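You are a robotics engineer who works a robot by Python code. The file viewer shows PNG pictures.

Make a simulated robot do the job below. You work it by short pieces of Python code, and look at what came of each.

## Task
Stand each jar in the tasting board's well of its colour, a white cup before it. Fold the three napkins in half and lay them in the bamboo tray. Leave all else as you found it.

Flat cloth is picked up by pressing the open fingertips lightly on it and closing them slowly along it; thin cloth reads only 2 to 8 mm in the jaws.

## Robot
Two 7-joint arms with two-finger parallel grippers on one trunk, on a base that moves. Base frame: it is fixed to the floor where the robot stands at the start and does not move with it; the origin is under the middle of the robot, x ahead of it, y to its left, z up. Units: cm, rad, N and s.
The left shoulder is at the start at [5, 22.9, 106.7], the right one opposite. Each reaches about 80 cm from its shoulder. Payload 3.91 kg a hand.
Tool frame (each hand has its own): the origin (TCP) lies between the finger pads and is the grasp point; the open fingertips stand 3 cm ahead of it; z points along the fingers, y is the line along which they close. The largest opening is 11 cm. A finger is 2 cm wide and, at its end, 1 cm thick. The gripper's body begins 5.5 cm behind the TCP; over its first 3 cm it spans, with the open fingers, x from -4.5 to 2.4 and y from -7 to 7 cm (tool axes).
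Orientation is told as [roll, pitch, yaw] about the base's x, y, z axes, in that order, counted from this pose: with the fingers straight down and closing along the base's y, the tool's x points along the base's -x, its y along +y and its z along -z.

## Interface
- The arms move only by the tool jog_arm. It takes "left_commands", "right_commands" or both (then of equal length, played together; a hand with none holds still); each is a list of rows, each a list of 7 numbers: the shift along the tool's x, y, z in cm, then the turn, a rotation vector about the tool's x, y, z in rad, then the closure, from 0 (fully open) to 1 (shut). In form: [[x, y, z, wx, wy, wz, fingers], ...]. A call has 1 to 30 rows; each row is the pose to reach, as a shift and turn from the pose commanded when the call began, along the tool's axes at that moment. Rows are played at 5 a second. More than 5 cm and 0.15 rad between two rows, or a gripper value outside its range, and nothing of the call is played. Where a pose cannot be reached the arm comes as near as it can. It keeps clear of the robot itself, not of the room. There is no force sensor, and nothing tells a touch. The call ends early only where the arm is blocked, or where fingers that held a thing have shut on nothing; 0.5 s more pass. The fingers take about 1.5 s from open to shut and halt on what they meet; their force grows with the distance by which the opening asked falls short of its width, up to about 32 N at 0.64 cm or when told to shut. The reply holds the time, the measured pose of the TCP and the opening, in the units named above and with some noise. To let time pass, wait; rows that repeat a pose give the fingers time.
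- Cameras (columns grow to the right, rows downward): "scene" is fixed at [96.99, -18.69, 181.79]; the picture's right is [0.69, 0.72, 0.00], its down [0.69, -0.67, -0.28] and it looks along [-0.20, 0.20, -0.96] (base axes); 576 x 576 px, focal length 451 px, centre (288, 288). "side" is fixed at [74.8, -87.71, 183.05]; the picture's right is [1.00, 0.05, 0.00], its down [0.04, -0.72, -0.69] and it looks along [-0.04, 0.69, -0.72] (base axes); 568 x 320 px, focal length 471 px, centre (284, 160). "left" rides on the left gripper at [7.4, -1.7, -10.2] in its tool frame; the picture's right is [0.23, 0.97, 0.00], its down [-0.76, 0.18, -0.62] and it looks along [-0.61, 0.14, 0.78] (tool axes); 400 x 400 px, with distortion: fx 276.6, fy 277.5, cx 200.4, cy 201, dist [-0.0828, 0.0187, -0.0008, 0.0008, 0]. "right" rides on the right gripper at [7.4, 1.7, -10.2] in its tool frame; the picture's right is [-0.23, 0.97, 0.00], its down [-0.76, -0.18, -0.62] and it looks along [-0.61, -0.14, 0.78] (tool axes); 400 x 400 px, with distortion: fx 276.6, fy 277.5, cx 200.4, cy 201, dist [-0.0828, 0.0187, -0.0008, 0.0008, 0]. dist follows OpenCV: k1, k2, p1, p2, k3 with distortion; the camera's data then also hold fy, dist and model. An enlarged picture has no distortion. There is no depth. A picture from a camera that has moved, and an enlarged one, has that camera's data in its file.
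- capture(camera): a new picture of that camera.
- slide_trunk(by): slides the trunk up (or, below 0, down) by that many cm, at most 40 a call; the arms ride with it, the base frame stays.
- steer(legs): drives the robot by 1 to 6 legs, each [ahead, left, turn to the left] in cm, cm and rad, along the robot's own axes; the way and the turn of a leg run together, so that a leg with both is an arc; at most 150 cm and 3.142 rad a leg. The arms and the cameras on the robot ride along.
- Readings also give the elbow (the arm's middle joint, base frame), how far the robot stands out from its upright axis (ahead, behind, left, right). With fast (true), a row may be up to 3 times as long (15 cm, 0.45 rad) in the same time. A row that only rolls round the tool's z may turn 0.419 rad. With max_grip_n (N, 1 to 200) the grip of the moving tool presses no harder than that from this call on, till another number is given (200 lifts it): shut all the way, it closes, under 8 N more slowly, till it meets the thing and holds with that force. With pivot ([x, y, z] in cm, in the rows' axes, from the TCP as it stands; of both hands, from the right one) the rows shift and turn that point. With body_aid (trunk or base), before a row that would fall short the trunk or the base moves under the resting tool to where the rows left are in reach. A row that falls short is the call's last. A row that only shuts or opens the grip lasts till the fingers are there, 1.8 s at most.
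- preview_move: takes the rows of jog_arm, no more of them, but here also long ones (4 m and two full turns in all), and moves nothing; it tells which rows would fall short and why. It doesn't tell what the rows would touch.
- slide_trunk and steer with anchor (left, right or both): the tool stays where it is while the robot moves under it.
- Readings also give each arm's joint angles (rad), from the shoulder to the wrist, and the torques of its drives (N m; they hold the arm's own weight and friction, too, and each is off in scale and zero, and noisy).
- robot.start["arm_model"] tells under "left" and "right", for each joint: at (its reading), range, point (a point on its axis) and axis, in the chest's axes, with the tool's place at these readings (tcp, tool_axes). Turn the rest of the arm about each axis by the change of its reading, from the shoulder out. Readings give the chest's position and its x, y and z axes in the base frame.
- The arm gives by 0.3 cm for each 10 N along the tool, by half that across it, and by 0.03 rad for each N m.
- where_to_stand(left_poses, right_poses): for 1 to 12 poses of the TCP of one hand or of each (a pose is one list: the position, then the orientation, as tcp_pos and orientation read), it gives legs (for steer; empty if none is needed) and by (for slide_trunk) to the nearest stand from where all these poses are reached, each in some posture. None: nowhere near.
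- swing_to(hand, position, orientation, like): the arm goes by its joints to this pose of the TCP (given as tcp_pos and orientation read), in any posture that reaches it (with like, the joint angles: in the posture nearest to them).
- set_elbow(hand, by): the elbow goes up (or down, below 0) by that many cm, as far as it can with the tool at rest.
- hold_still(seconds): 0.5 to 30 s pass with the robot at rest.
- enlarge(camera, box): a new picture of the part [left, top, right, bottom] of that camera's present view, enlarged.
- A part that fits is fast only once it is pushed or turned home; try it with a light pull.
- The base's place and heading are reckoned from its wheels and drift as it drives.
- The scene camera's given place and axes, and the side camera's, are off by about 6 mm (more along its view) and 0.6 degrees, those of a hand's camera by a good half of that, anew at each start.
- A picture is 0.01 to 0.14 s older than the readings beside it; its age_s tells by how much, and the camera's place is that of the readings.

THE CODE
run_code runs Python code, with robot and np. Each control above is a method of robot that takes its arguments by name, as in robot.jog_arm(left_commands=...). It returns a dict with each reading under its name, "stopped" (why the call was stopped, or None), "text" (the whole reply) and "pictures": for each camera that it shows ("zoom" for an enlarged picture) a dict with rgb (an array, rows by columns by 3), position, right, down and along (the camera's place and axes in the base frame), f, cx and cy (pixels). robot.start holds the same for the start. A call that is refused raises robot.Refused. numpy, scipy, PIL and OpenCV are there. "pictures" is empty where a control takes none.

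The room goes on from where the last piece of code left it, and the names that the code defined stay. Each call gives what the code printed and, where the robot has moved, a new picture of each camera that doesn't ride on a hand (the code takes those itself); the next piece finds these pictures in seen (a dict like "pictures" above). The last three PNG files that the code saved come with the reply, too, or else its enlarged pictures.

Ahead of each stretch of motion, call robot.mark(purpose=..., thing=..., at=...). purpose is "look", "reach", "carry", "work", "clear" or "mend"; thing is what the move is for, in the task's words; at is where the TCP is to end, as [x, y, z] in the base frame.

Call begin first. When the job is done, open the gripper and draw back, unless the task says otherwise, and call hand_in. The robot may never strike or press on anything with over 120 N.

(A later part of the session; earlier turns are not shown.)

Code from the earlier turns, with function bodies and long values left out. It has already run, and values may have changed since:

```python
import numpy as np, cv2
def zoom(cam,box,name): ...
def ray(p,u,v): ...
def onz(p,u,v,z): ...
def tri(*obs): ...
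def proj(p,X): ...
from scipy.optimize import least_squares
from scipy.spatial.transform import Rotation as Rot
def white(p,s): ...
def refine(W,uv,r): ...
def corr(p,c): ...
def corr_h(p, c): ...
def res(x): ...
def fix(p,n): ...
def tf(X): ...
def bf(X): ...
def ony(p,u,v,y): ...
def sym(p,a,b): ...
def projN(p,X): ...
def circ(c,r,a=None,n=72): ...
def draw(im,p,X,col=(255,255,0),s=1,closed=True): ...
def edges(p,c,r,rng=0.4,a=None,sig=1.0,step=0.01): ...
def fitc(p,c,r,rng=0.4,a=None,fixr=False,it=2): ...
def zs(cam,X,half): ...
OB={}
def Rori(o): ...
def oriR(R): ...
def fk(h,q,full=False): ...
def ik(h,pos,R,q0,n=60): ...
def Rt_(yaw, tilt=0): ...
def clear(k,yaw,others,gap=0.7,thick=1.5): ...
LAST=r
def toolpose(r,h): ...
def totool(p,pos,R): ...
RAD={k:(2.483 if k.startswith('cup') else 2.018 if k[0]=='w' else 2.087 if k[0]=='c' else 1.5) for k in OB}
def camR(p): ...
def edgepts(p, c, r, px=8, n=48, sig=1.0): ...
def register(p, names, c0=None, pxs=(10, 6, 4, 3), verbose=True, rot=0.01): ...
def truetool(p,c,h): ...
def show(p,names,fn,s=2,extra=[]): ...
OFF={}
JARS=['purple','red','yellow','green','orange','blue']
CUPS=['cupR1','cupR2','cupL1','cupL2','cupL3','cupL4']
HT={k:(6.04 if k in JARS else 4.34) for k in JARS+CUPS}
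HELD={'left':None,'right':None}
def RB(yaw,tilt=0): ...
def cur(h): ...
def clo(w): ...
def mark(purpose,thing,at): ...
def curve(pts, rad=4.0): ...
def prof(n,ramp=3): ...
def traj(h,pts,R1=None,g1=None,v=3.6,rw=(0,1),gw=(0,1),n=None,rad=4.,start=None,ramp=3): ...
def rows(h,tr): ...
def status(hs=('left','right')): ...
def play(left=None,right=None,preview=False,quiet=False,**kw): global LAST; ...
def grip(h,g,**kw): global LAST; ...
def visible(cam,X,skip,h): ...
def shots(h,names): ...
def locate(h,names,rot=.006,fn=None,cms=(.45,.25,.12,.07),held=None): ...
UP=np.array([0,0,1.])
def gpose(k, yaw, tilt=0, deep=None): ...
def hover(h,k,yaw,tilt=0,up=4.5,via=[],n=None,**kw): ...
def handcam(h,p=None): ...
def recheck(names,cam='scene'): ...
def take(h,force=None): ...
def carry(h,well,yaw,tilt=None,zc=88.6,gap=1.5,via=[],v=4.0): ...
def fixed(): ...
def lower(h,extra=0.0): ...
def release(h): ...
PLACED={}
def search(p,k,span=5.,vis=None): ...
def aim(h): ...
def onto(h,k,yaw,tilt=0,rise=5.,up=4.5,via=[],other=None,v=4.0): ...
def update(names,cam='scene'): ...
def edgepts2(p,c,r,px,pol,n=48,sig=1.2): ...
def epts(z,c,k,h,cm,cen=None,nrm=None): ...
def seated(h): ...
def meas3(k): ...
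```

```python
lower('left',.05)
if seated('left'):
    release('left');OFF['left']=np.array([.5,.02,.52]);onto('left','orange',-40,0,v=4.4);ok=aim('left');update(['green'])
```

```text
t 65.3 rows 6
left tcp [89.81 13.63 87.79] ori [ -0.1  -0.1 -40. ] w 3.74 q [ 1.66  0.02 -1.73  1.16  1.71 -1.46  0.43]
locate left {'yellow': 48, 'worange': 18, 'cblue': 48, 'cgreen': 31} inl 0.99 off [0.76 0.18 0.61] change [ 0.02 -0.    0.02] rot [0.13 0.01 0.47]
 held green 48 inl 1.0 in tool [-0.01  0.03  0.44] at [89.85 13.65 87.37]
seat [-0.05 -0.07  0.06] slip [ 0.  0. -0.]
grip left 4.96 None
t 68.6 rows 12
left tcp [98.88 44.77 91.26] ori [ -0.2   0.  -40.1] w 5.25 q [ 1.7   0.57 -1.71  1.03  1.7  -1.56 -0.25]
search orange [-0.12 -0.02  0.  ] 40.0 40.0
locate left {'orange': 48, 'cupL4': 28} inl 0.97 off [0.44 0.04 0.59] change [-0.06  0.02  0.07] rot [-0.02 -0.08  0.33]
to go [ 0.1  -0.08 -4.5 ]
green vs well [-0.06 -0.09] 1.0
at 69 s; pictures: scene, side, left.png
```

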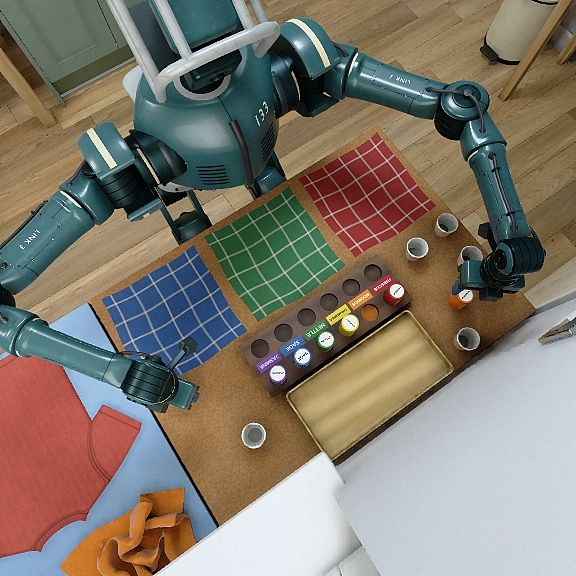

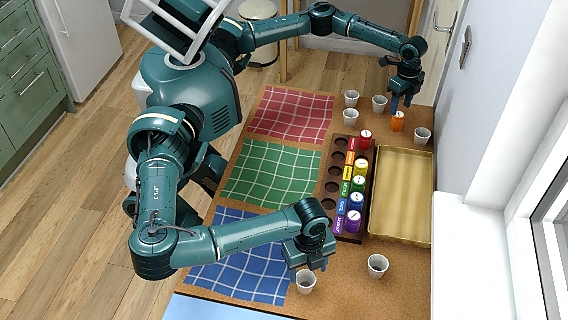

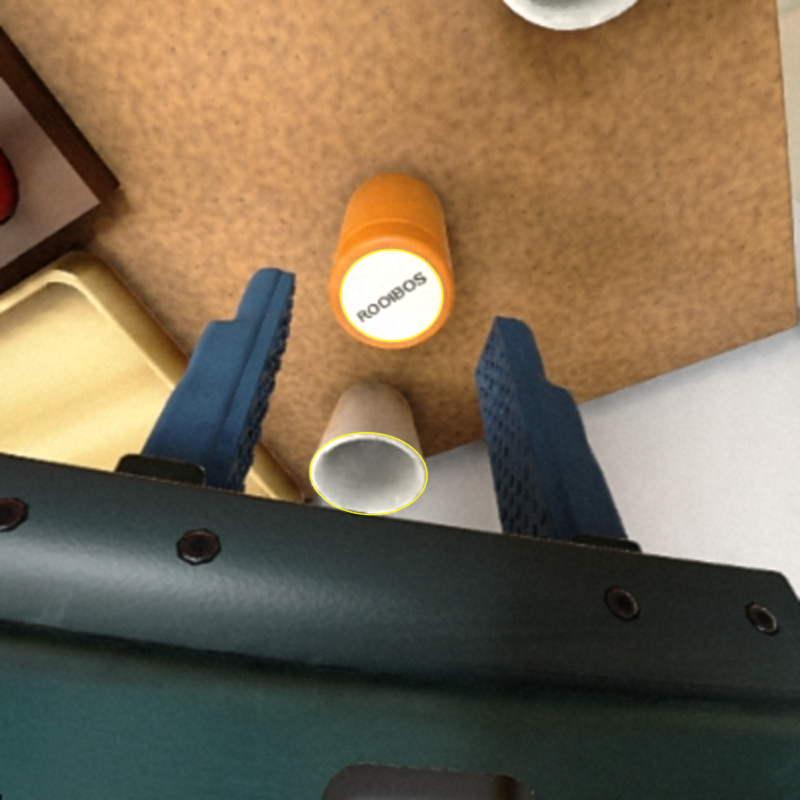

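```python
take('left')
if 3.4<LAST['left_width']<3.9:
    OFF['left']+=np.array([.2,.08,0])
    carry('left','worange',-40,zc=88.3,v=4.2)
    locate('left',fixed(),held='orange');print(tf(OB['orange'])-tf(OB['worange']))
```

```text
t 69.8 rows 4
left tcp [98.91 44.67 86.84] ori [  0.3   0.  -39.6] w 5.25 q [ 1.61  0.56 -1.71  1.03  1.66 -1.49 -0.23]
grip left 3.74 None
('orange', array([0.01, 0.03, 0.3 ]))
t 74.9 rows 11
left tcp [89.76 26.25 90.33] ori [  0.   -0.1 -40.3] w 3.74 q [ 1.71  0.4  -1.7   1.47  1.71 -1.5   0.35]
locate left {'red': 48, 'worange': 17, 'cgreen': 20, 'cyellow': 48, 'corange': 31} inl 1.0 off [0.66 0.08 0.59] change [ 0.02 -0.05 -0.  ] rot [0.04 0.11 0.48]
 held orange 48 inl 1.0 in tool [-0.02  0.03  0.36] at [89.82 26.22 89.97]
[-0.06  0.    7.66]
at 75 s; pictures: scene, side, left.png
```

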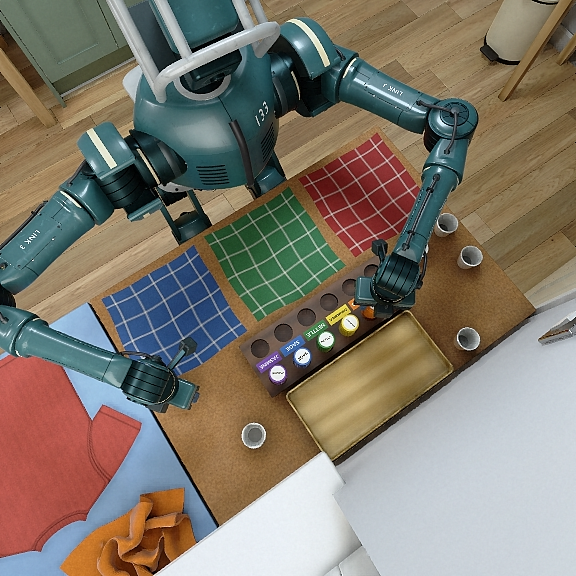

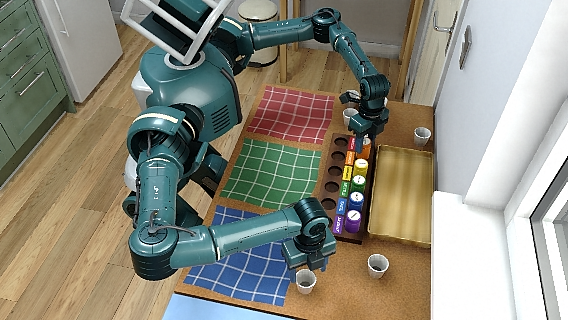

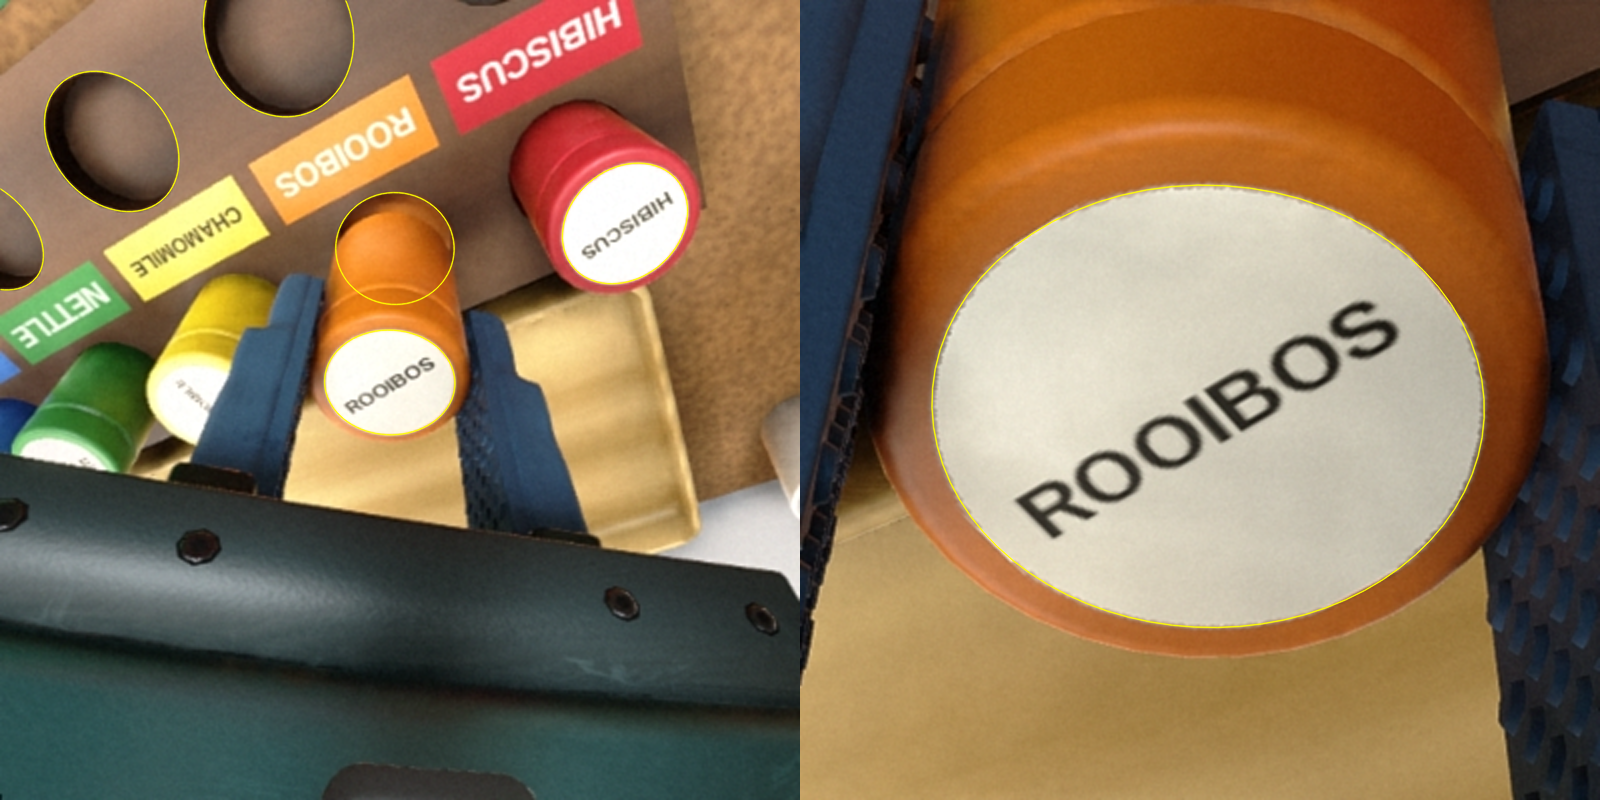

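```python
lower('left',.07)
if seated('left'):
    release('left');OFF['left']=np.array([.45,.04,.56]);onto('left','cupL4',0,20,up=4.0,v=4.2);ok=aim('left');update(['orange'])
```

```text
t 76.6 rows 6
left tcp [89.86 26.19 87.65] ori [  0.   -0.1 -40.3] w 3.74 q [ 1.66  0.39 -1.72  1.47  1.67 -1.47  0.35]
locate left {'red': 48, 'cyellow': 40, 'corange': 31} inl 1.0 off [0.69 0.11 0.58] change [ 0.03  0.03 -0.01] rot [0.08 0.15 0.46]
 held orange 48 inl 1.0 in tool [-0.02  0.03  0.36] at [89.92 26.24 87.28]
seat [ 0.04  0.02 -0.03] slip [-0.  0.  0.]
grip left 4.92 None
t 80.0 rows 12
left tcp [106.38  39.63  89.55] ori [ -0.1 -19.8   0. ] w 6.33 q [ 1.67  0.44 -1.76  0.96  1.55 -1.2   0.55]
search cupL4 [-0.12 -0.02  0.  ] 39.0 39.0
locate left {'cupL4': 48} inl 0.98 off [0.36 0.11 0.63] change [-0.09  0.07  0.07] rot [-0.14  0.13  0.12]
to go [ 0.11 -0.14 -3.84]
orange vs well [-0.01  0.03] 1.0
at 80 s; pictures: scene, side, left.png
```

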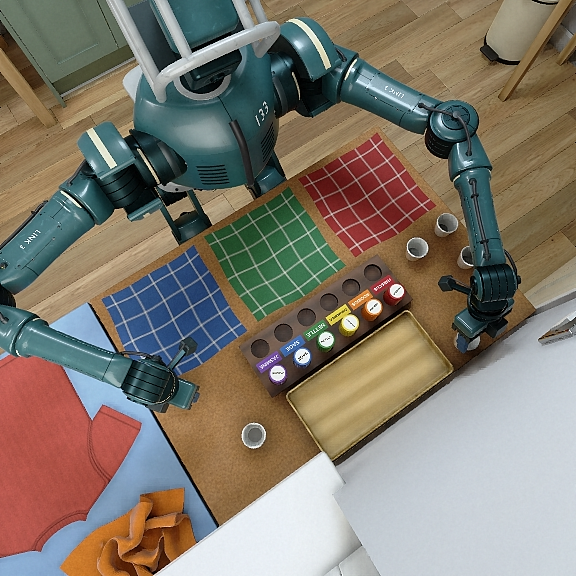

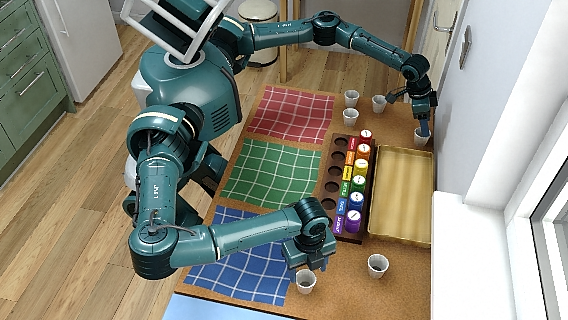

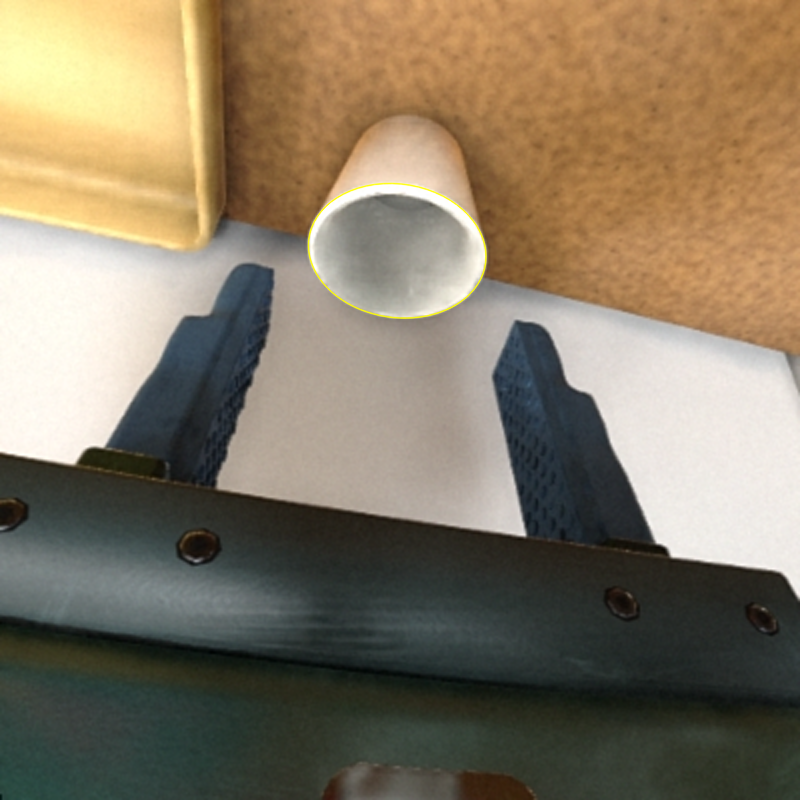

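```python
def cuptilt(h):
    k=HELD[h][0];p,c,zs_=shots(h,[k]);z=zs_[k];q=corr_h(z,c);x=np.r_[OB[k],0,0]
    for cm in(.2,.12,.07):
        e,dist=epts(z,c,k,h,cm,x[:3])
        def f(x):
            X=x[:3]+Rot.from_rotvec([x[3],x[4],0]).apply(circ([0,0,0],RAD[k],e[:,4]))
            return ((projN(q,X)-e[:,:2])*e[:,2:4]).sum(1)*dist/z['f']/.02
        s=least_squares(f,x,loss='cauchy');x=s.x
    n=Rot.from_rotvec([x[3],x[4],0]).apply(UP);print('cup tilt',np.degrees(x[3:]),'n',len(e),'inl',np.mean(abs(s.fun)<1.5).round(2),'base-rim',tf(x[:3]-HT[k]*n-OB[k]))
take('left')
if 4.5<LAST['left_width']<5.1:
    OFF['left']+=np.array([.35,.05,0])
    carry('left','cgreen',-50,zc=88.5,v=4.0)
    locate('left',fixed(),held='cupL4');print(tf(OB['cupL4'])-tf(OB['cgreen']));cuptilt('left')
```

```text
t 81.1 rows 4
left tcp [106.41  39.48  85.99] ori [  0.2 -20.1   0.1] w 6.33 q [ 1.6   0.43 -1.77  0.95  1.51 -1.14  0.56]
grip left 4.92 None
('cupL4', array([0.04, 0.02, 1.23]))
t 86.3 rows 15
left tcp [82.41 14.03 89.49] ori [  0. -20. -50.] w 4.92 q [ 1.7   0.3  -1.71  1.82  1.45 -1.17  0.69]
locate left {'yellow': 48, 'blue': 37, 'cpurple': 14, 'cblue': 23, 'cgreen': 14, 'cyellow': 47} inl 0.99 off [0.86 0.18 0.52] change [ 0.16  0.01 -0.11] rot [0.26 0.1  0.57]
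 held cupL4 34 inl 1.0 in tool [0.04 0.01 1.17] at [82.8  13.8  88.26]
[0.05 0.09 5.95]
cup tilt [-0.29 -0.15] n 35 inl 1.0 base-rim [ 0.02 -0.04 -4.49]
at 86 s; pictures: scene, side, left.png
```

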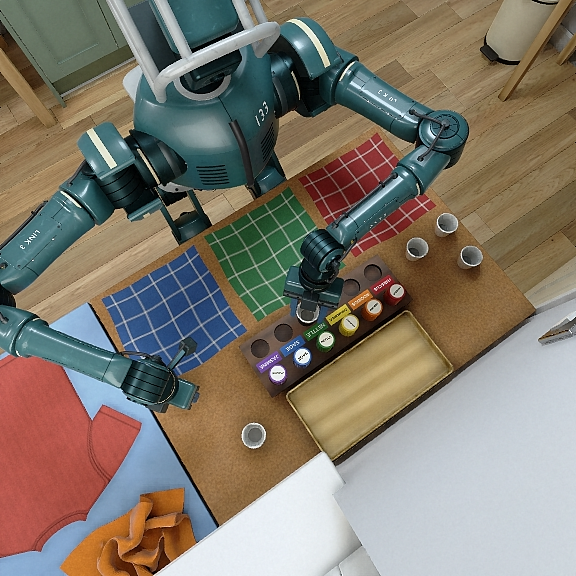

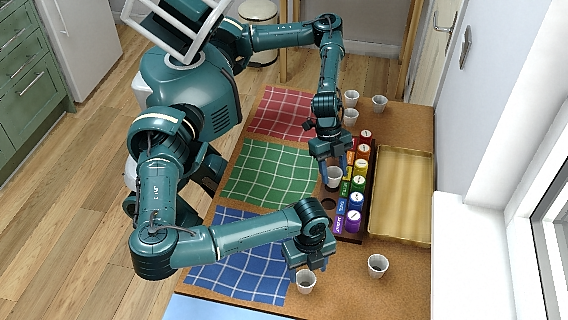

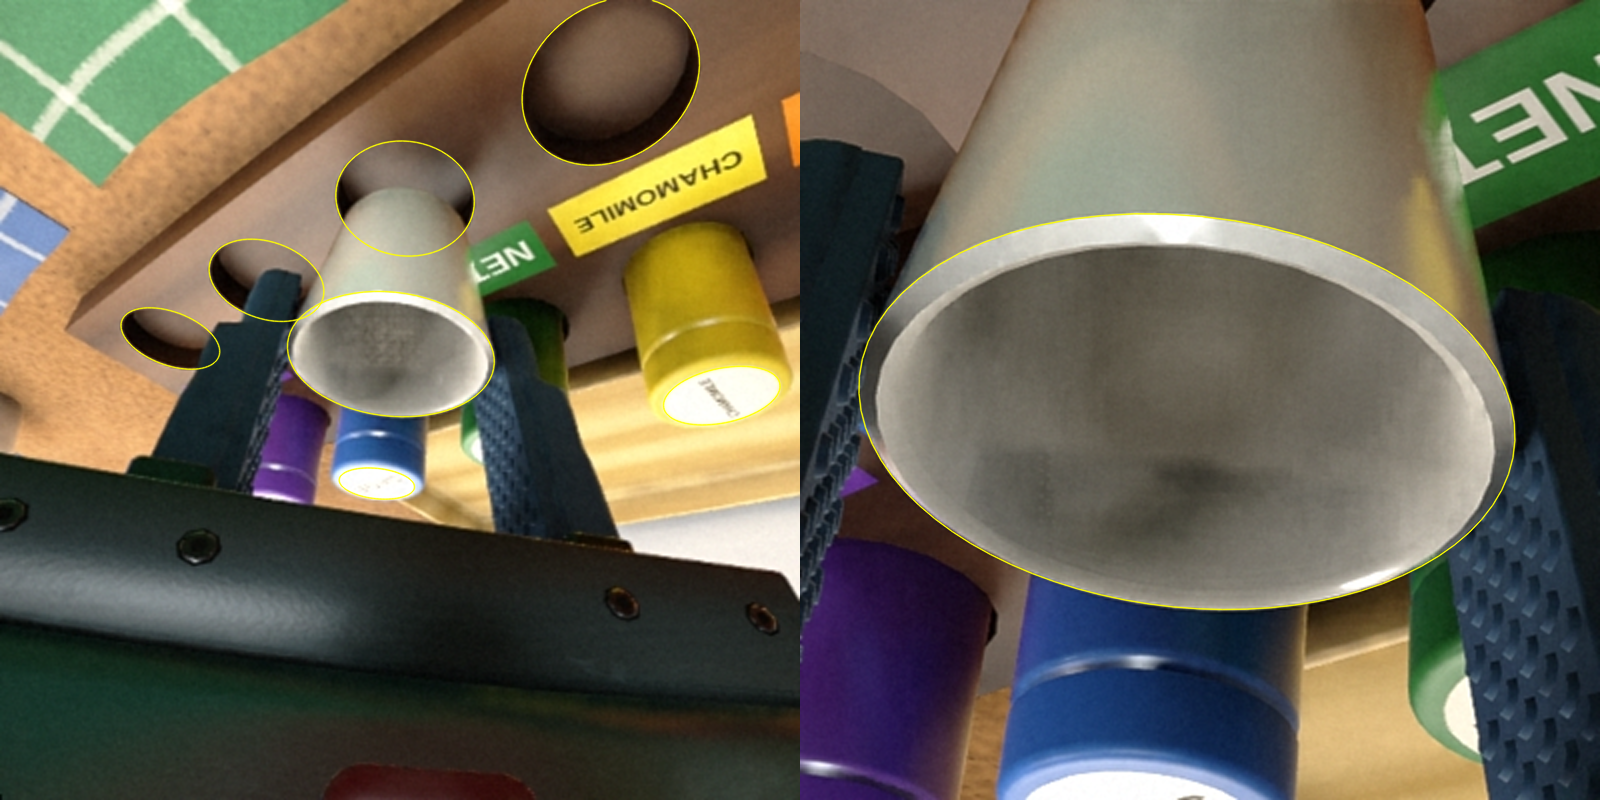

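```python
lower('left',.05)
if seated('left'):
    release('left');OFF['left']=np.array([.55,.0,.52]);onto('left','cupL3',-50,0,up=4.0,v=4.4);ok=aim('left');X=meas3('cupL4');OB['cupL4']=X;print(tf(X-OB['cgreen']))
```

```text
t 88.0 rows 6
left tcp [82.5  13.96 86.72] ori [  0. -20. -50.] w 4.92 q [ 1.66  0.29 -1.75  1.82  1.39 -1.12  0.71]
locate left {'yellow': 38, 'cyellow': 48} inl 1.0 off [0.86 0.14 0.54] change [-0.01 -0.03  0.02] rot [ 0.2  -0.04  0.67]
 held cupL4 35 inl 0.97 in tool [0.05 0.01 1.15] at [82.73 13.67 85.64]
seat [-0.03 -0.04  0.05] slip [ 0.01 -0.   -0.02]
grip left 5.99 None
t 91.8 rows 14
left tcp [92.73 52.67 89.85] ori [  0.   -0.1 -50.1] w 6.33 q [ 1.73  0.89 -1.78  1.36  1.69 -1.51 -0.43]
search cupL3 [0.12 0.02 0.  ] 40.0 40.0
locate left {'cupL1': 20, 'cupL2': 20, 'cupL3': 48} inl 1.0 off [ 0.41 -0.15  0.46] change [-0.14 -0.15 -0.06] rot [ 0.12 -0.05  0.52]
to go [ 0.01  0.15 -3.94]
   scene 2.483 1.0   side 2.48 0.97   cupL4 [82.75 13.68 85.59] [0.01 0.01]
[-0.   -0.03  3.28]
at 92 s; pictures: scene, side, left.png
```

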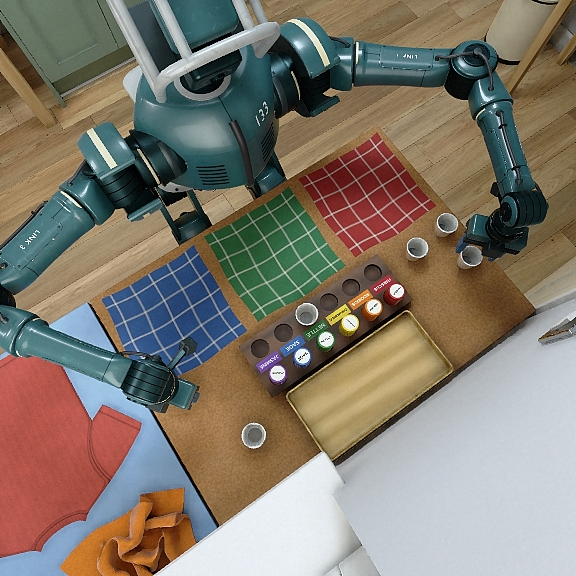

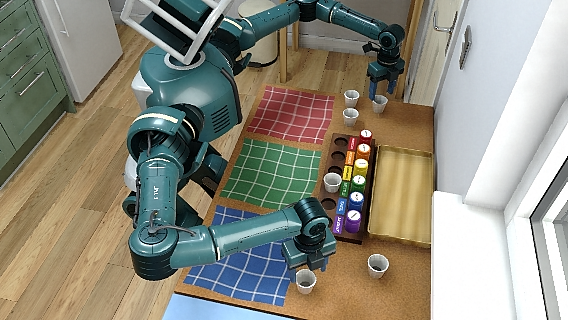

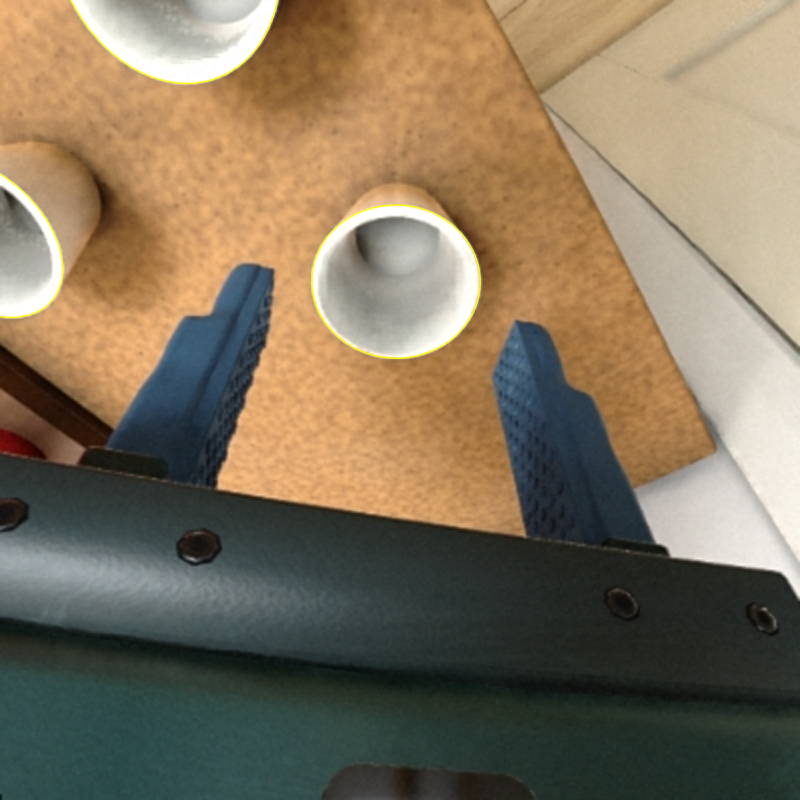

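```python
def cupgo(h,well,yaw,off,zc=88.3):
    take(h);k=HELD[h][0]
    if 4.5<LAST[h+'_width']<5.1:
        OFF[h]=np.array(off,float)
        carry(h,well,yaw,zc=zc,v=4.2)
        i=locate(h,fixed(),held=k);e=tf(OB[k])-tf(OB[well]);print(e);cuptilt(h)
cupgo('left','cyellow',-52,[.78,.1,.55])
```

```text
t 92.9 rows 4
left tcp [92.54 52.61 85.79] ori [  0.   -0.1 -50.1] w 6.33 q [ 1.66  0.89 -1.78  1.36  1.66 -1.44 -0.43]
grip left 4.85 None
('cupL3', array([-0.02,  0.08,  0.99]))
t 97.8 rows 15
left tcp [82.77 19.88 89.23] ori [  0.1   0.4 -52. ] w 4.85 q [ 1.74  0.29 -1.74  1.67  1.72 -1.44  0.43]
locate left {'orange': 48, 'cyellow': 21, 'corange': 48} inl 1.0 off [0.78 0.09 0.59] change [ 0.   -0.01  0.04] rot [-0.02  0.16  0.48]
 held cupL3 33 inl 1.0 in tool [-0.08  0.01  1.17] at [82.83 19.82 88.09]
[ 0.09 -0.14  5.78]
cup tilt [0.64 0.23] n 33 inl 1.0 base-rim [-0.05  0.07 -4.42]
at 98 s; pictures: scene, side, left.png
```

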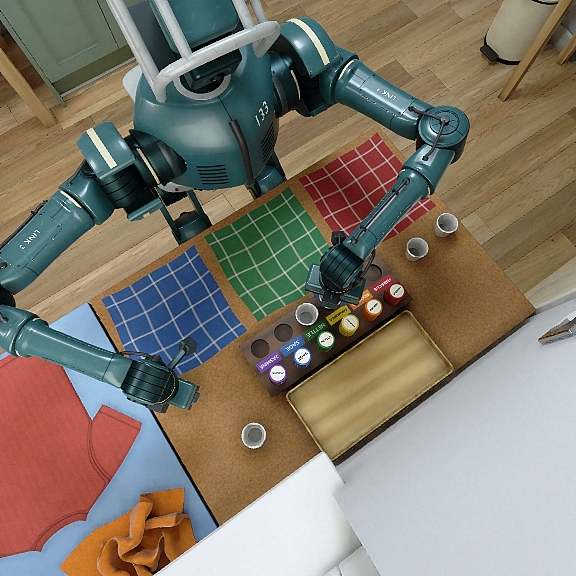

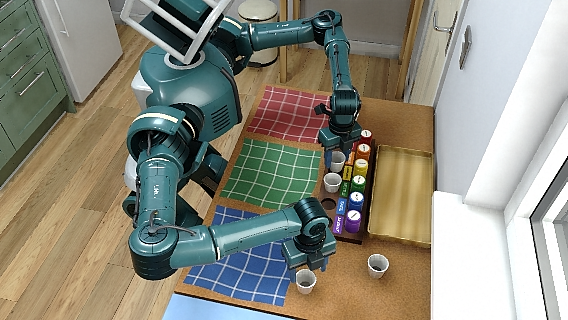

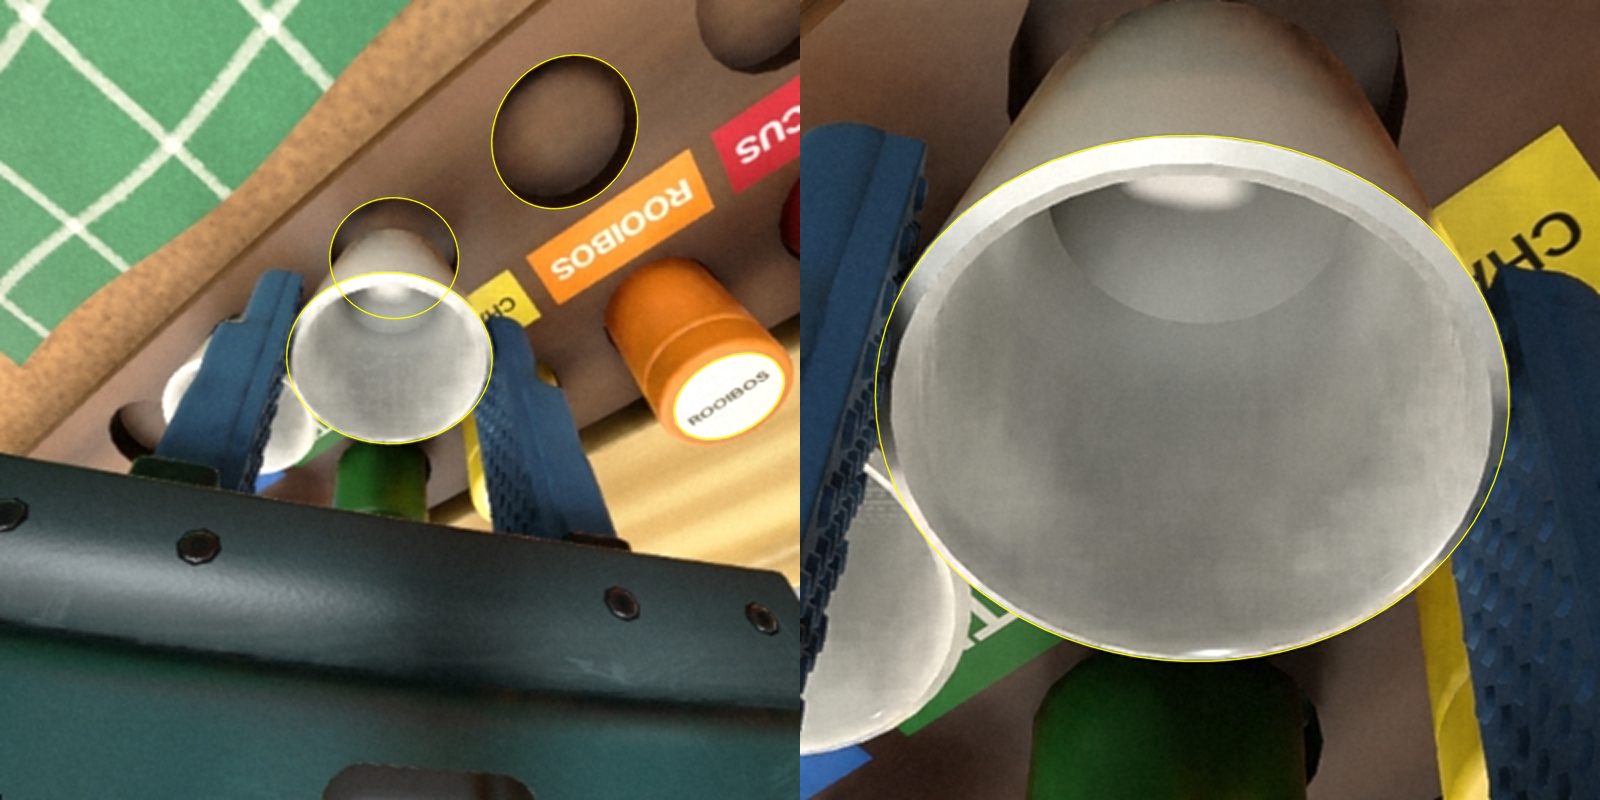

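```python
lower('left',.03)
if seated('left'):
    release('left');OFF['left']=np.array([.55,-.1,.5]);onto('left','cupL1',-52,0,up=4.0,v=4.4);ok=aim('left');X=meas3('cupL3');OB['cupL3']=X;print(tf(X-OB['cyellow']))
```

```text
t 99.2 rows 6
left tcp [82.72 20.02 86.79] ori [  0.    0.4 -52. ] w 4.85 q [ 1.7   0.29 -1.77  1.67  1.68 -1.41  0.44]
locate left {'orange': 33, 'corange': 48} inl 0.99 off [0.79 0.08 0.6 ] change [ 0.01 -0.    0.01] rot [-0.    0.12  0.45]
 held cupL3 34 inl 1.0 in tool [-0.08  0.01  1.18] at [82.78 19.97 85.62]
seat [0.04 0.01 0.03] slip [-0.   -0.    0.01]
grip left 6.03 None
t 102.8 rows 13
left tcp [83.12 53.4  89.7 ] ori [ -0.1   0.  -52. ] w 6.33 q [ 1.8   1.18 -1.81  1.8   1.65 -1.53 -0.3 ]
search cupL1 [0. 0. 0.] 40.0 40.0
locate left {'cupL1': 48} inl 1.0 off [ 0.5  -0.21  0.56] change [-0.05 -0.11  0.06] rot [0.12 0.03 0.12]
to go [ 0.14  0.11 -3.91]
   scene 2.483 1.0   side 2.48 0.94   cupL3 [82.74 20.02 85.58] [0.02 0.02]
[-0.01  0.07  3.27]
at 103 s; pictures: scene, side, left.png
```

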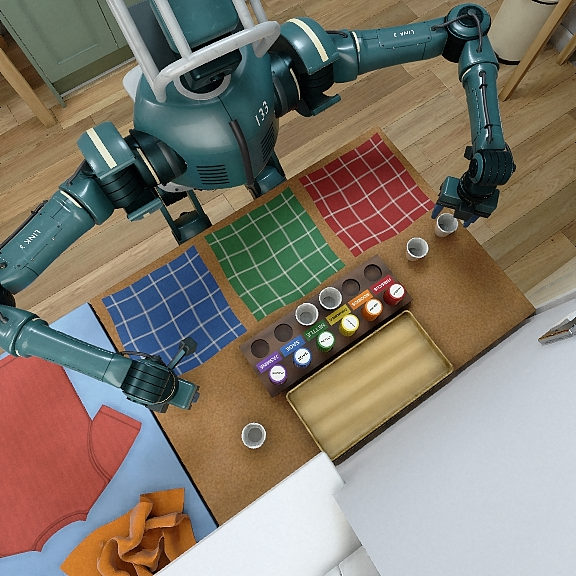

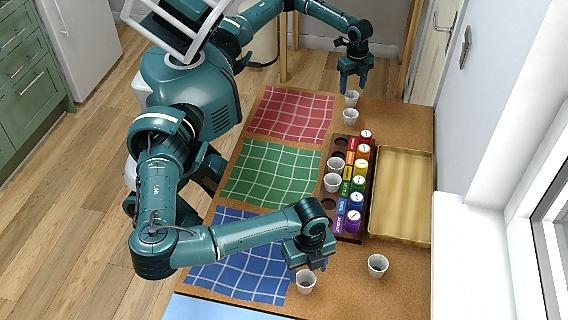

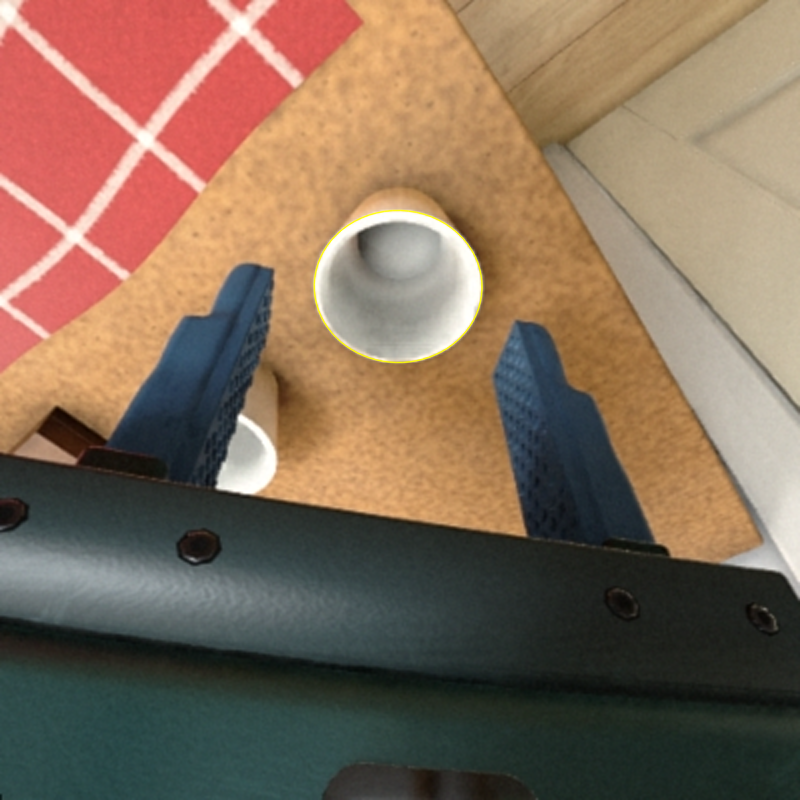

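```python
cupgo('left','corange',-52,[.74,.04,.58],zc=86.6)
```

```text
t 104.0 rows 4
left tcp [83.25 53.33 85.88] ori [  0.   0. -52.] w 6.33 q [ 1.72  1.17 -1.83  1.79  1.6  -1.44 -0.3 ]
grip left 4.85 None
('cupL1', array([0.06, 0.02, 1.08]))
t 108.4 rows 12
left tcp [82.8  26.12 89.31] ori [  0.1   0.2 -52. ] w 4.85 q [ 1.75  0.49 -1.75  1.79  1.7  -1.45  0.36]
locate left {'red': 48, 'corange': 22, 'cred': 48} inl 1.0 off [0.74 0.04 0.59] change [-0.   -0.    0.01] rot [-0.08  0.16  0.44]
 held cupL1 34 inl 0.97 in tool [0.01 0.01 1.13] at [82.8  26.14 88.2 ]
[ 0.06 -0.07  5.89]
cup tilt [0.46 0.36] n 34 inl 0.97 base-rim [-0.06  0.06 -4.42]
at 108 s; pictures: scene, side, left.png
```

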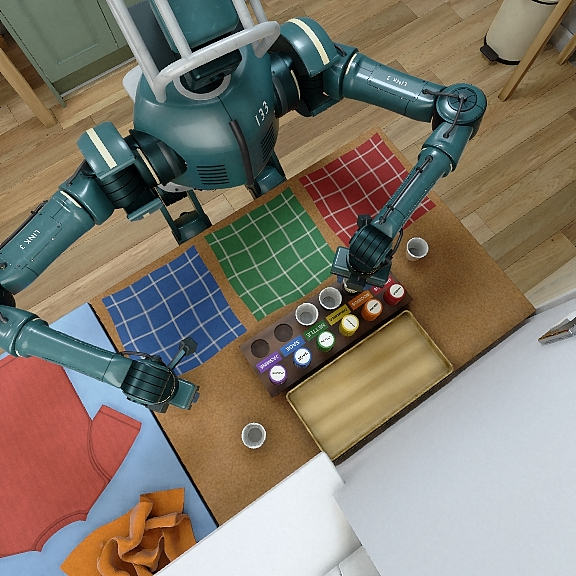

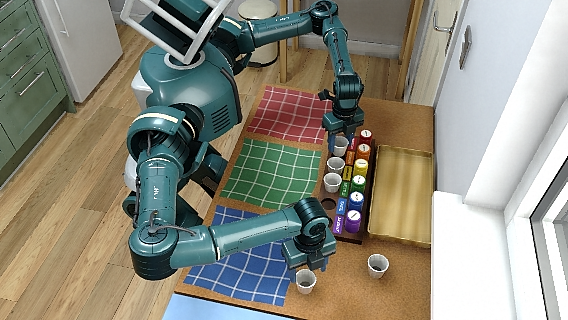

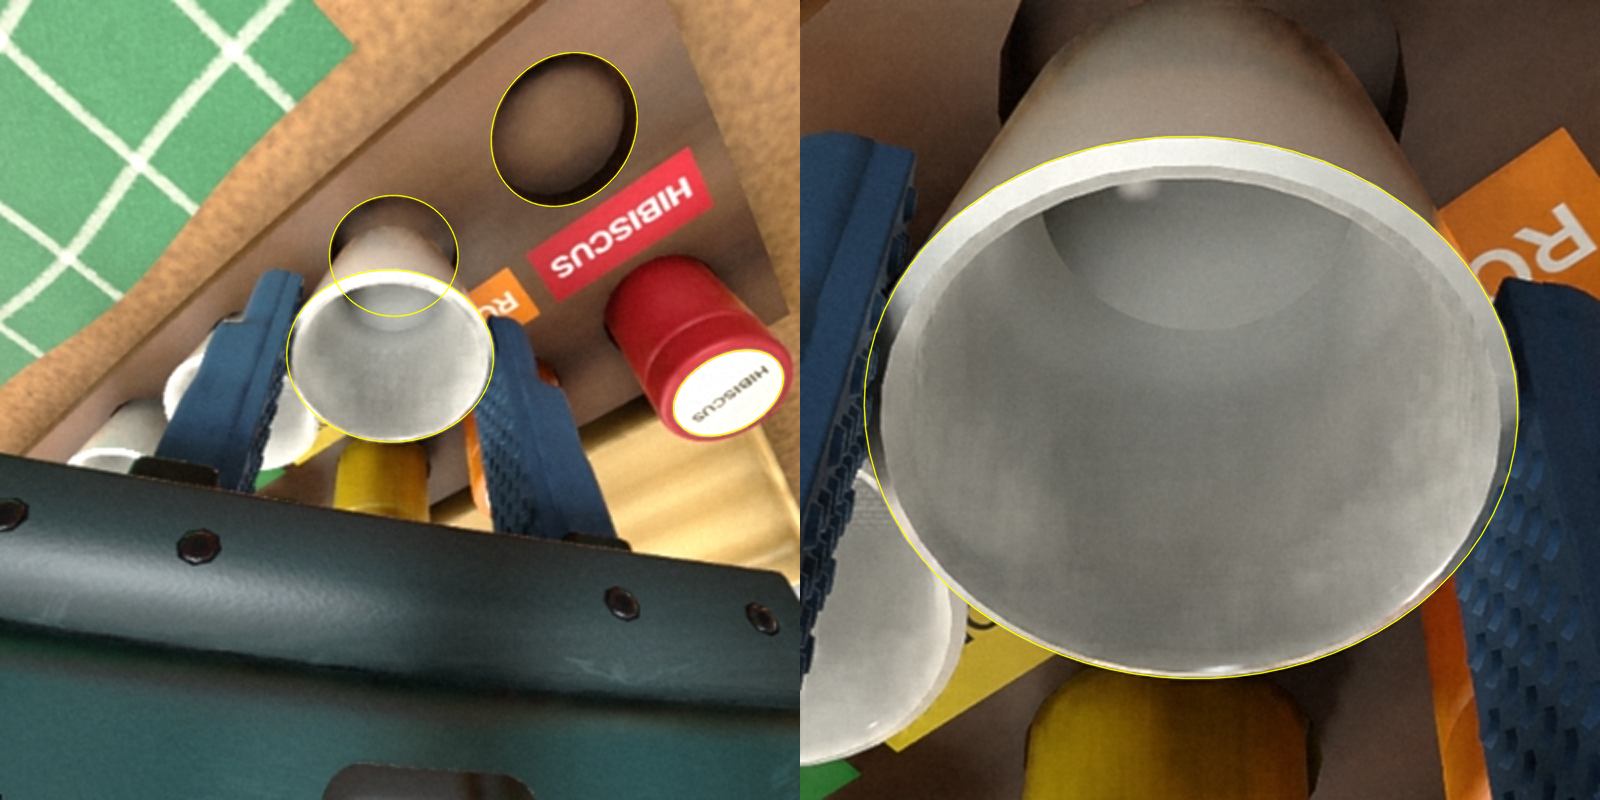

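```python
lower('left',.04)
if seated('left'):
    release('left');OFF['left']=np.array([.6,-.08,.56]);onto('left','cupL2',-52,0,up=4.0,v=4.2);ok=aim('left');X=meas3('cupL1');OB['cupL1']=X;print(tf(X-OB['corange']))
```

```text
t 110.0 rows 6
left tcp [82.73 26.24 86.73] ori [  0.    0.1 -52. ] w 4.85 q [ 1.7   0.49 -1.78  1.79  1.65 -1.41  0.37]
locate left {'red': 31, 'cred': 48} inl 1.0 off [0.76 0.04 0.62] change [0.02 0.01 0.03] rot [0.02 0.18 0.42]
 held cupL1 34 inl 1.0 in tool [0.01 0.01 1.13] at [82.74 26.27 85.63]
seat [0.   0.06 0.04] slip [ 0.  0. -0.]
grip left 6.03 None
t 112.8 rows 9
left tcp [84.06 43.74 89.9 ] ori [  0.2   0.1 -52. ] w 6.33 q [ 1.77  0.96 -1.77  1.85  1.67 -1.51 -0.04]
search cupL2 [ 0.02 -0.12  0.  ] 40.0 40.0
locate left {'cupL2': 48} inl 1.0 off [ 0.57 -0.11  0.56] change [-0.03 -0.03  0.  ] rot [0.06 0.07 0.18]
to go [ 0.06  0.05 -4.05]
   scene 2.483 1.0   side 2.48 0.94   cupL1 [82.69 26.31 85.58] [0.01 0.01]
[-0.04  0.11  3.27]
at 113 s; pictures: scene, side, left.png
```

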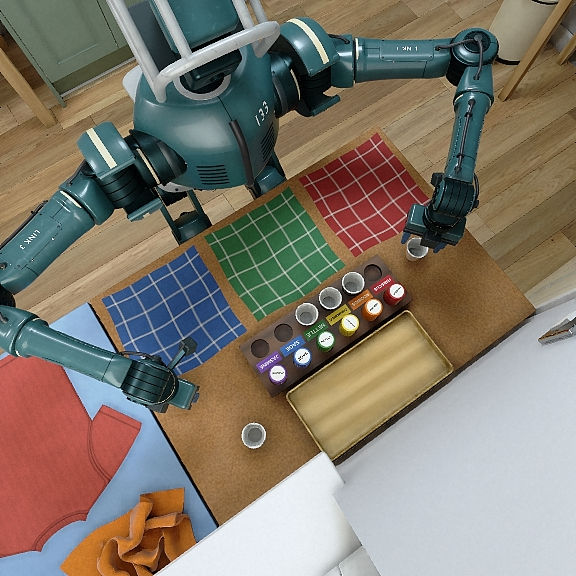

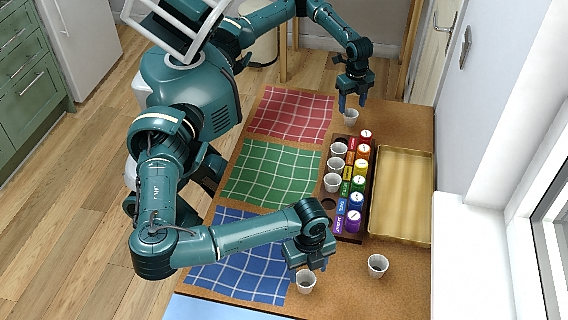

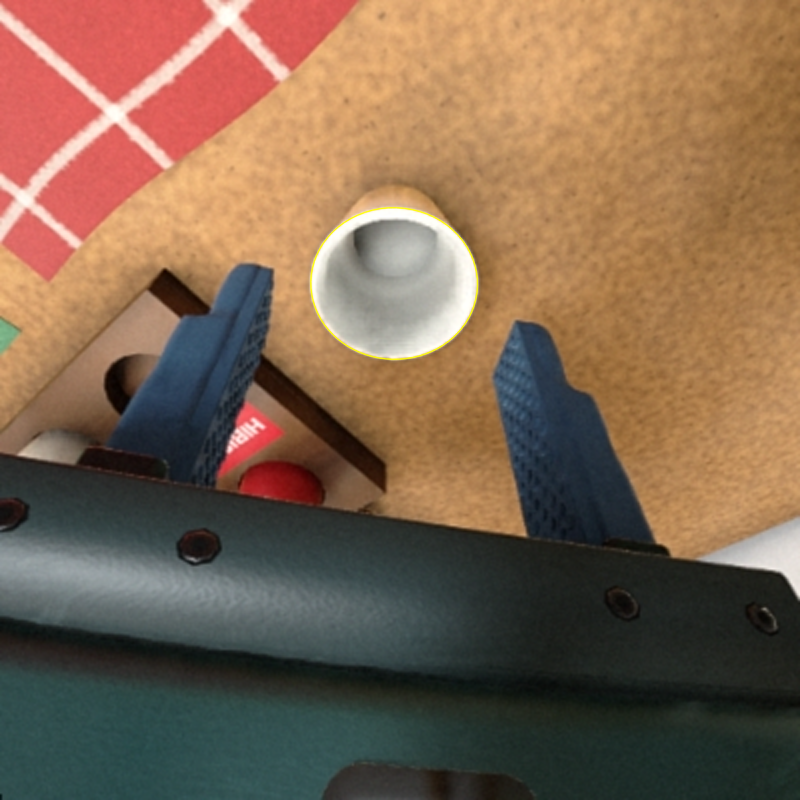

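```python
take('left')
if 4.5<LAST['left_width']<5.1:
    OFF['left']=np.array([.70,-.01,.59]);carry('left','cred',-52,zc=83.6,v=3.2)
    try: locate('left',fixed(),held='cupL2',rot=.002)
    except Exception as e: print('ERR',e)
    print(tf(OB['cupL2'])-tf(OB['cred']));cuptilt('left')
```

```text
t 114.0 rows 4
left tcp [84.14 43.78 85.86] ori [ -0.4  -0.1 -52. ] w 6.33 q [ 1.71  0.95 -1.82  1.84  1.62 -1.41 -0.04]
grip left 4.92 None
('cupL2', array([ 0.  , -0.04,  1.05]))
t 117.3 rows 8
left tcp [82.72 32.4  89.27] ori [ -0.3   0.1 -51.9] w 4.92 q [ 1.75  0.68 -1.76  1.87  1.69 -1.46  0.26]
locate left {'cred': 23} inl 0.96 off [ 0.69 -0.03  0.54] change [-0.01 -0.02 -0.05] rot [0.05 0.03 0.16]
 held cupL2 35 inl 1.0 in tool [0.01 0.01 1.07] at [82.71 32.39 88.15]
[-0.02 -0.06  5.84]
cup tilt [0.02 0.04] n 36 inl 1.0 base-rim [-0.01  0.   -4.47]
at 117 s; pictures: scene, side, left.png
```

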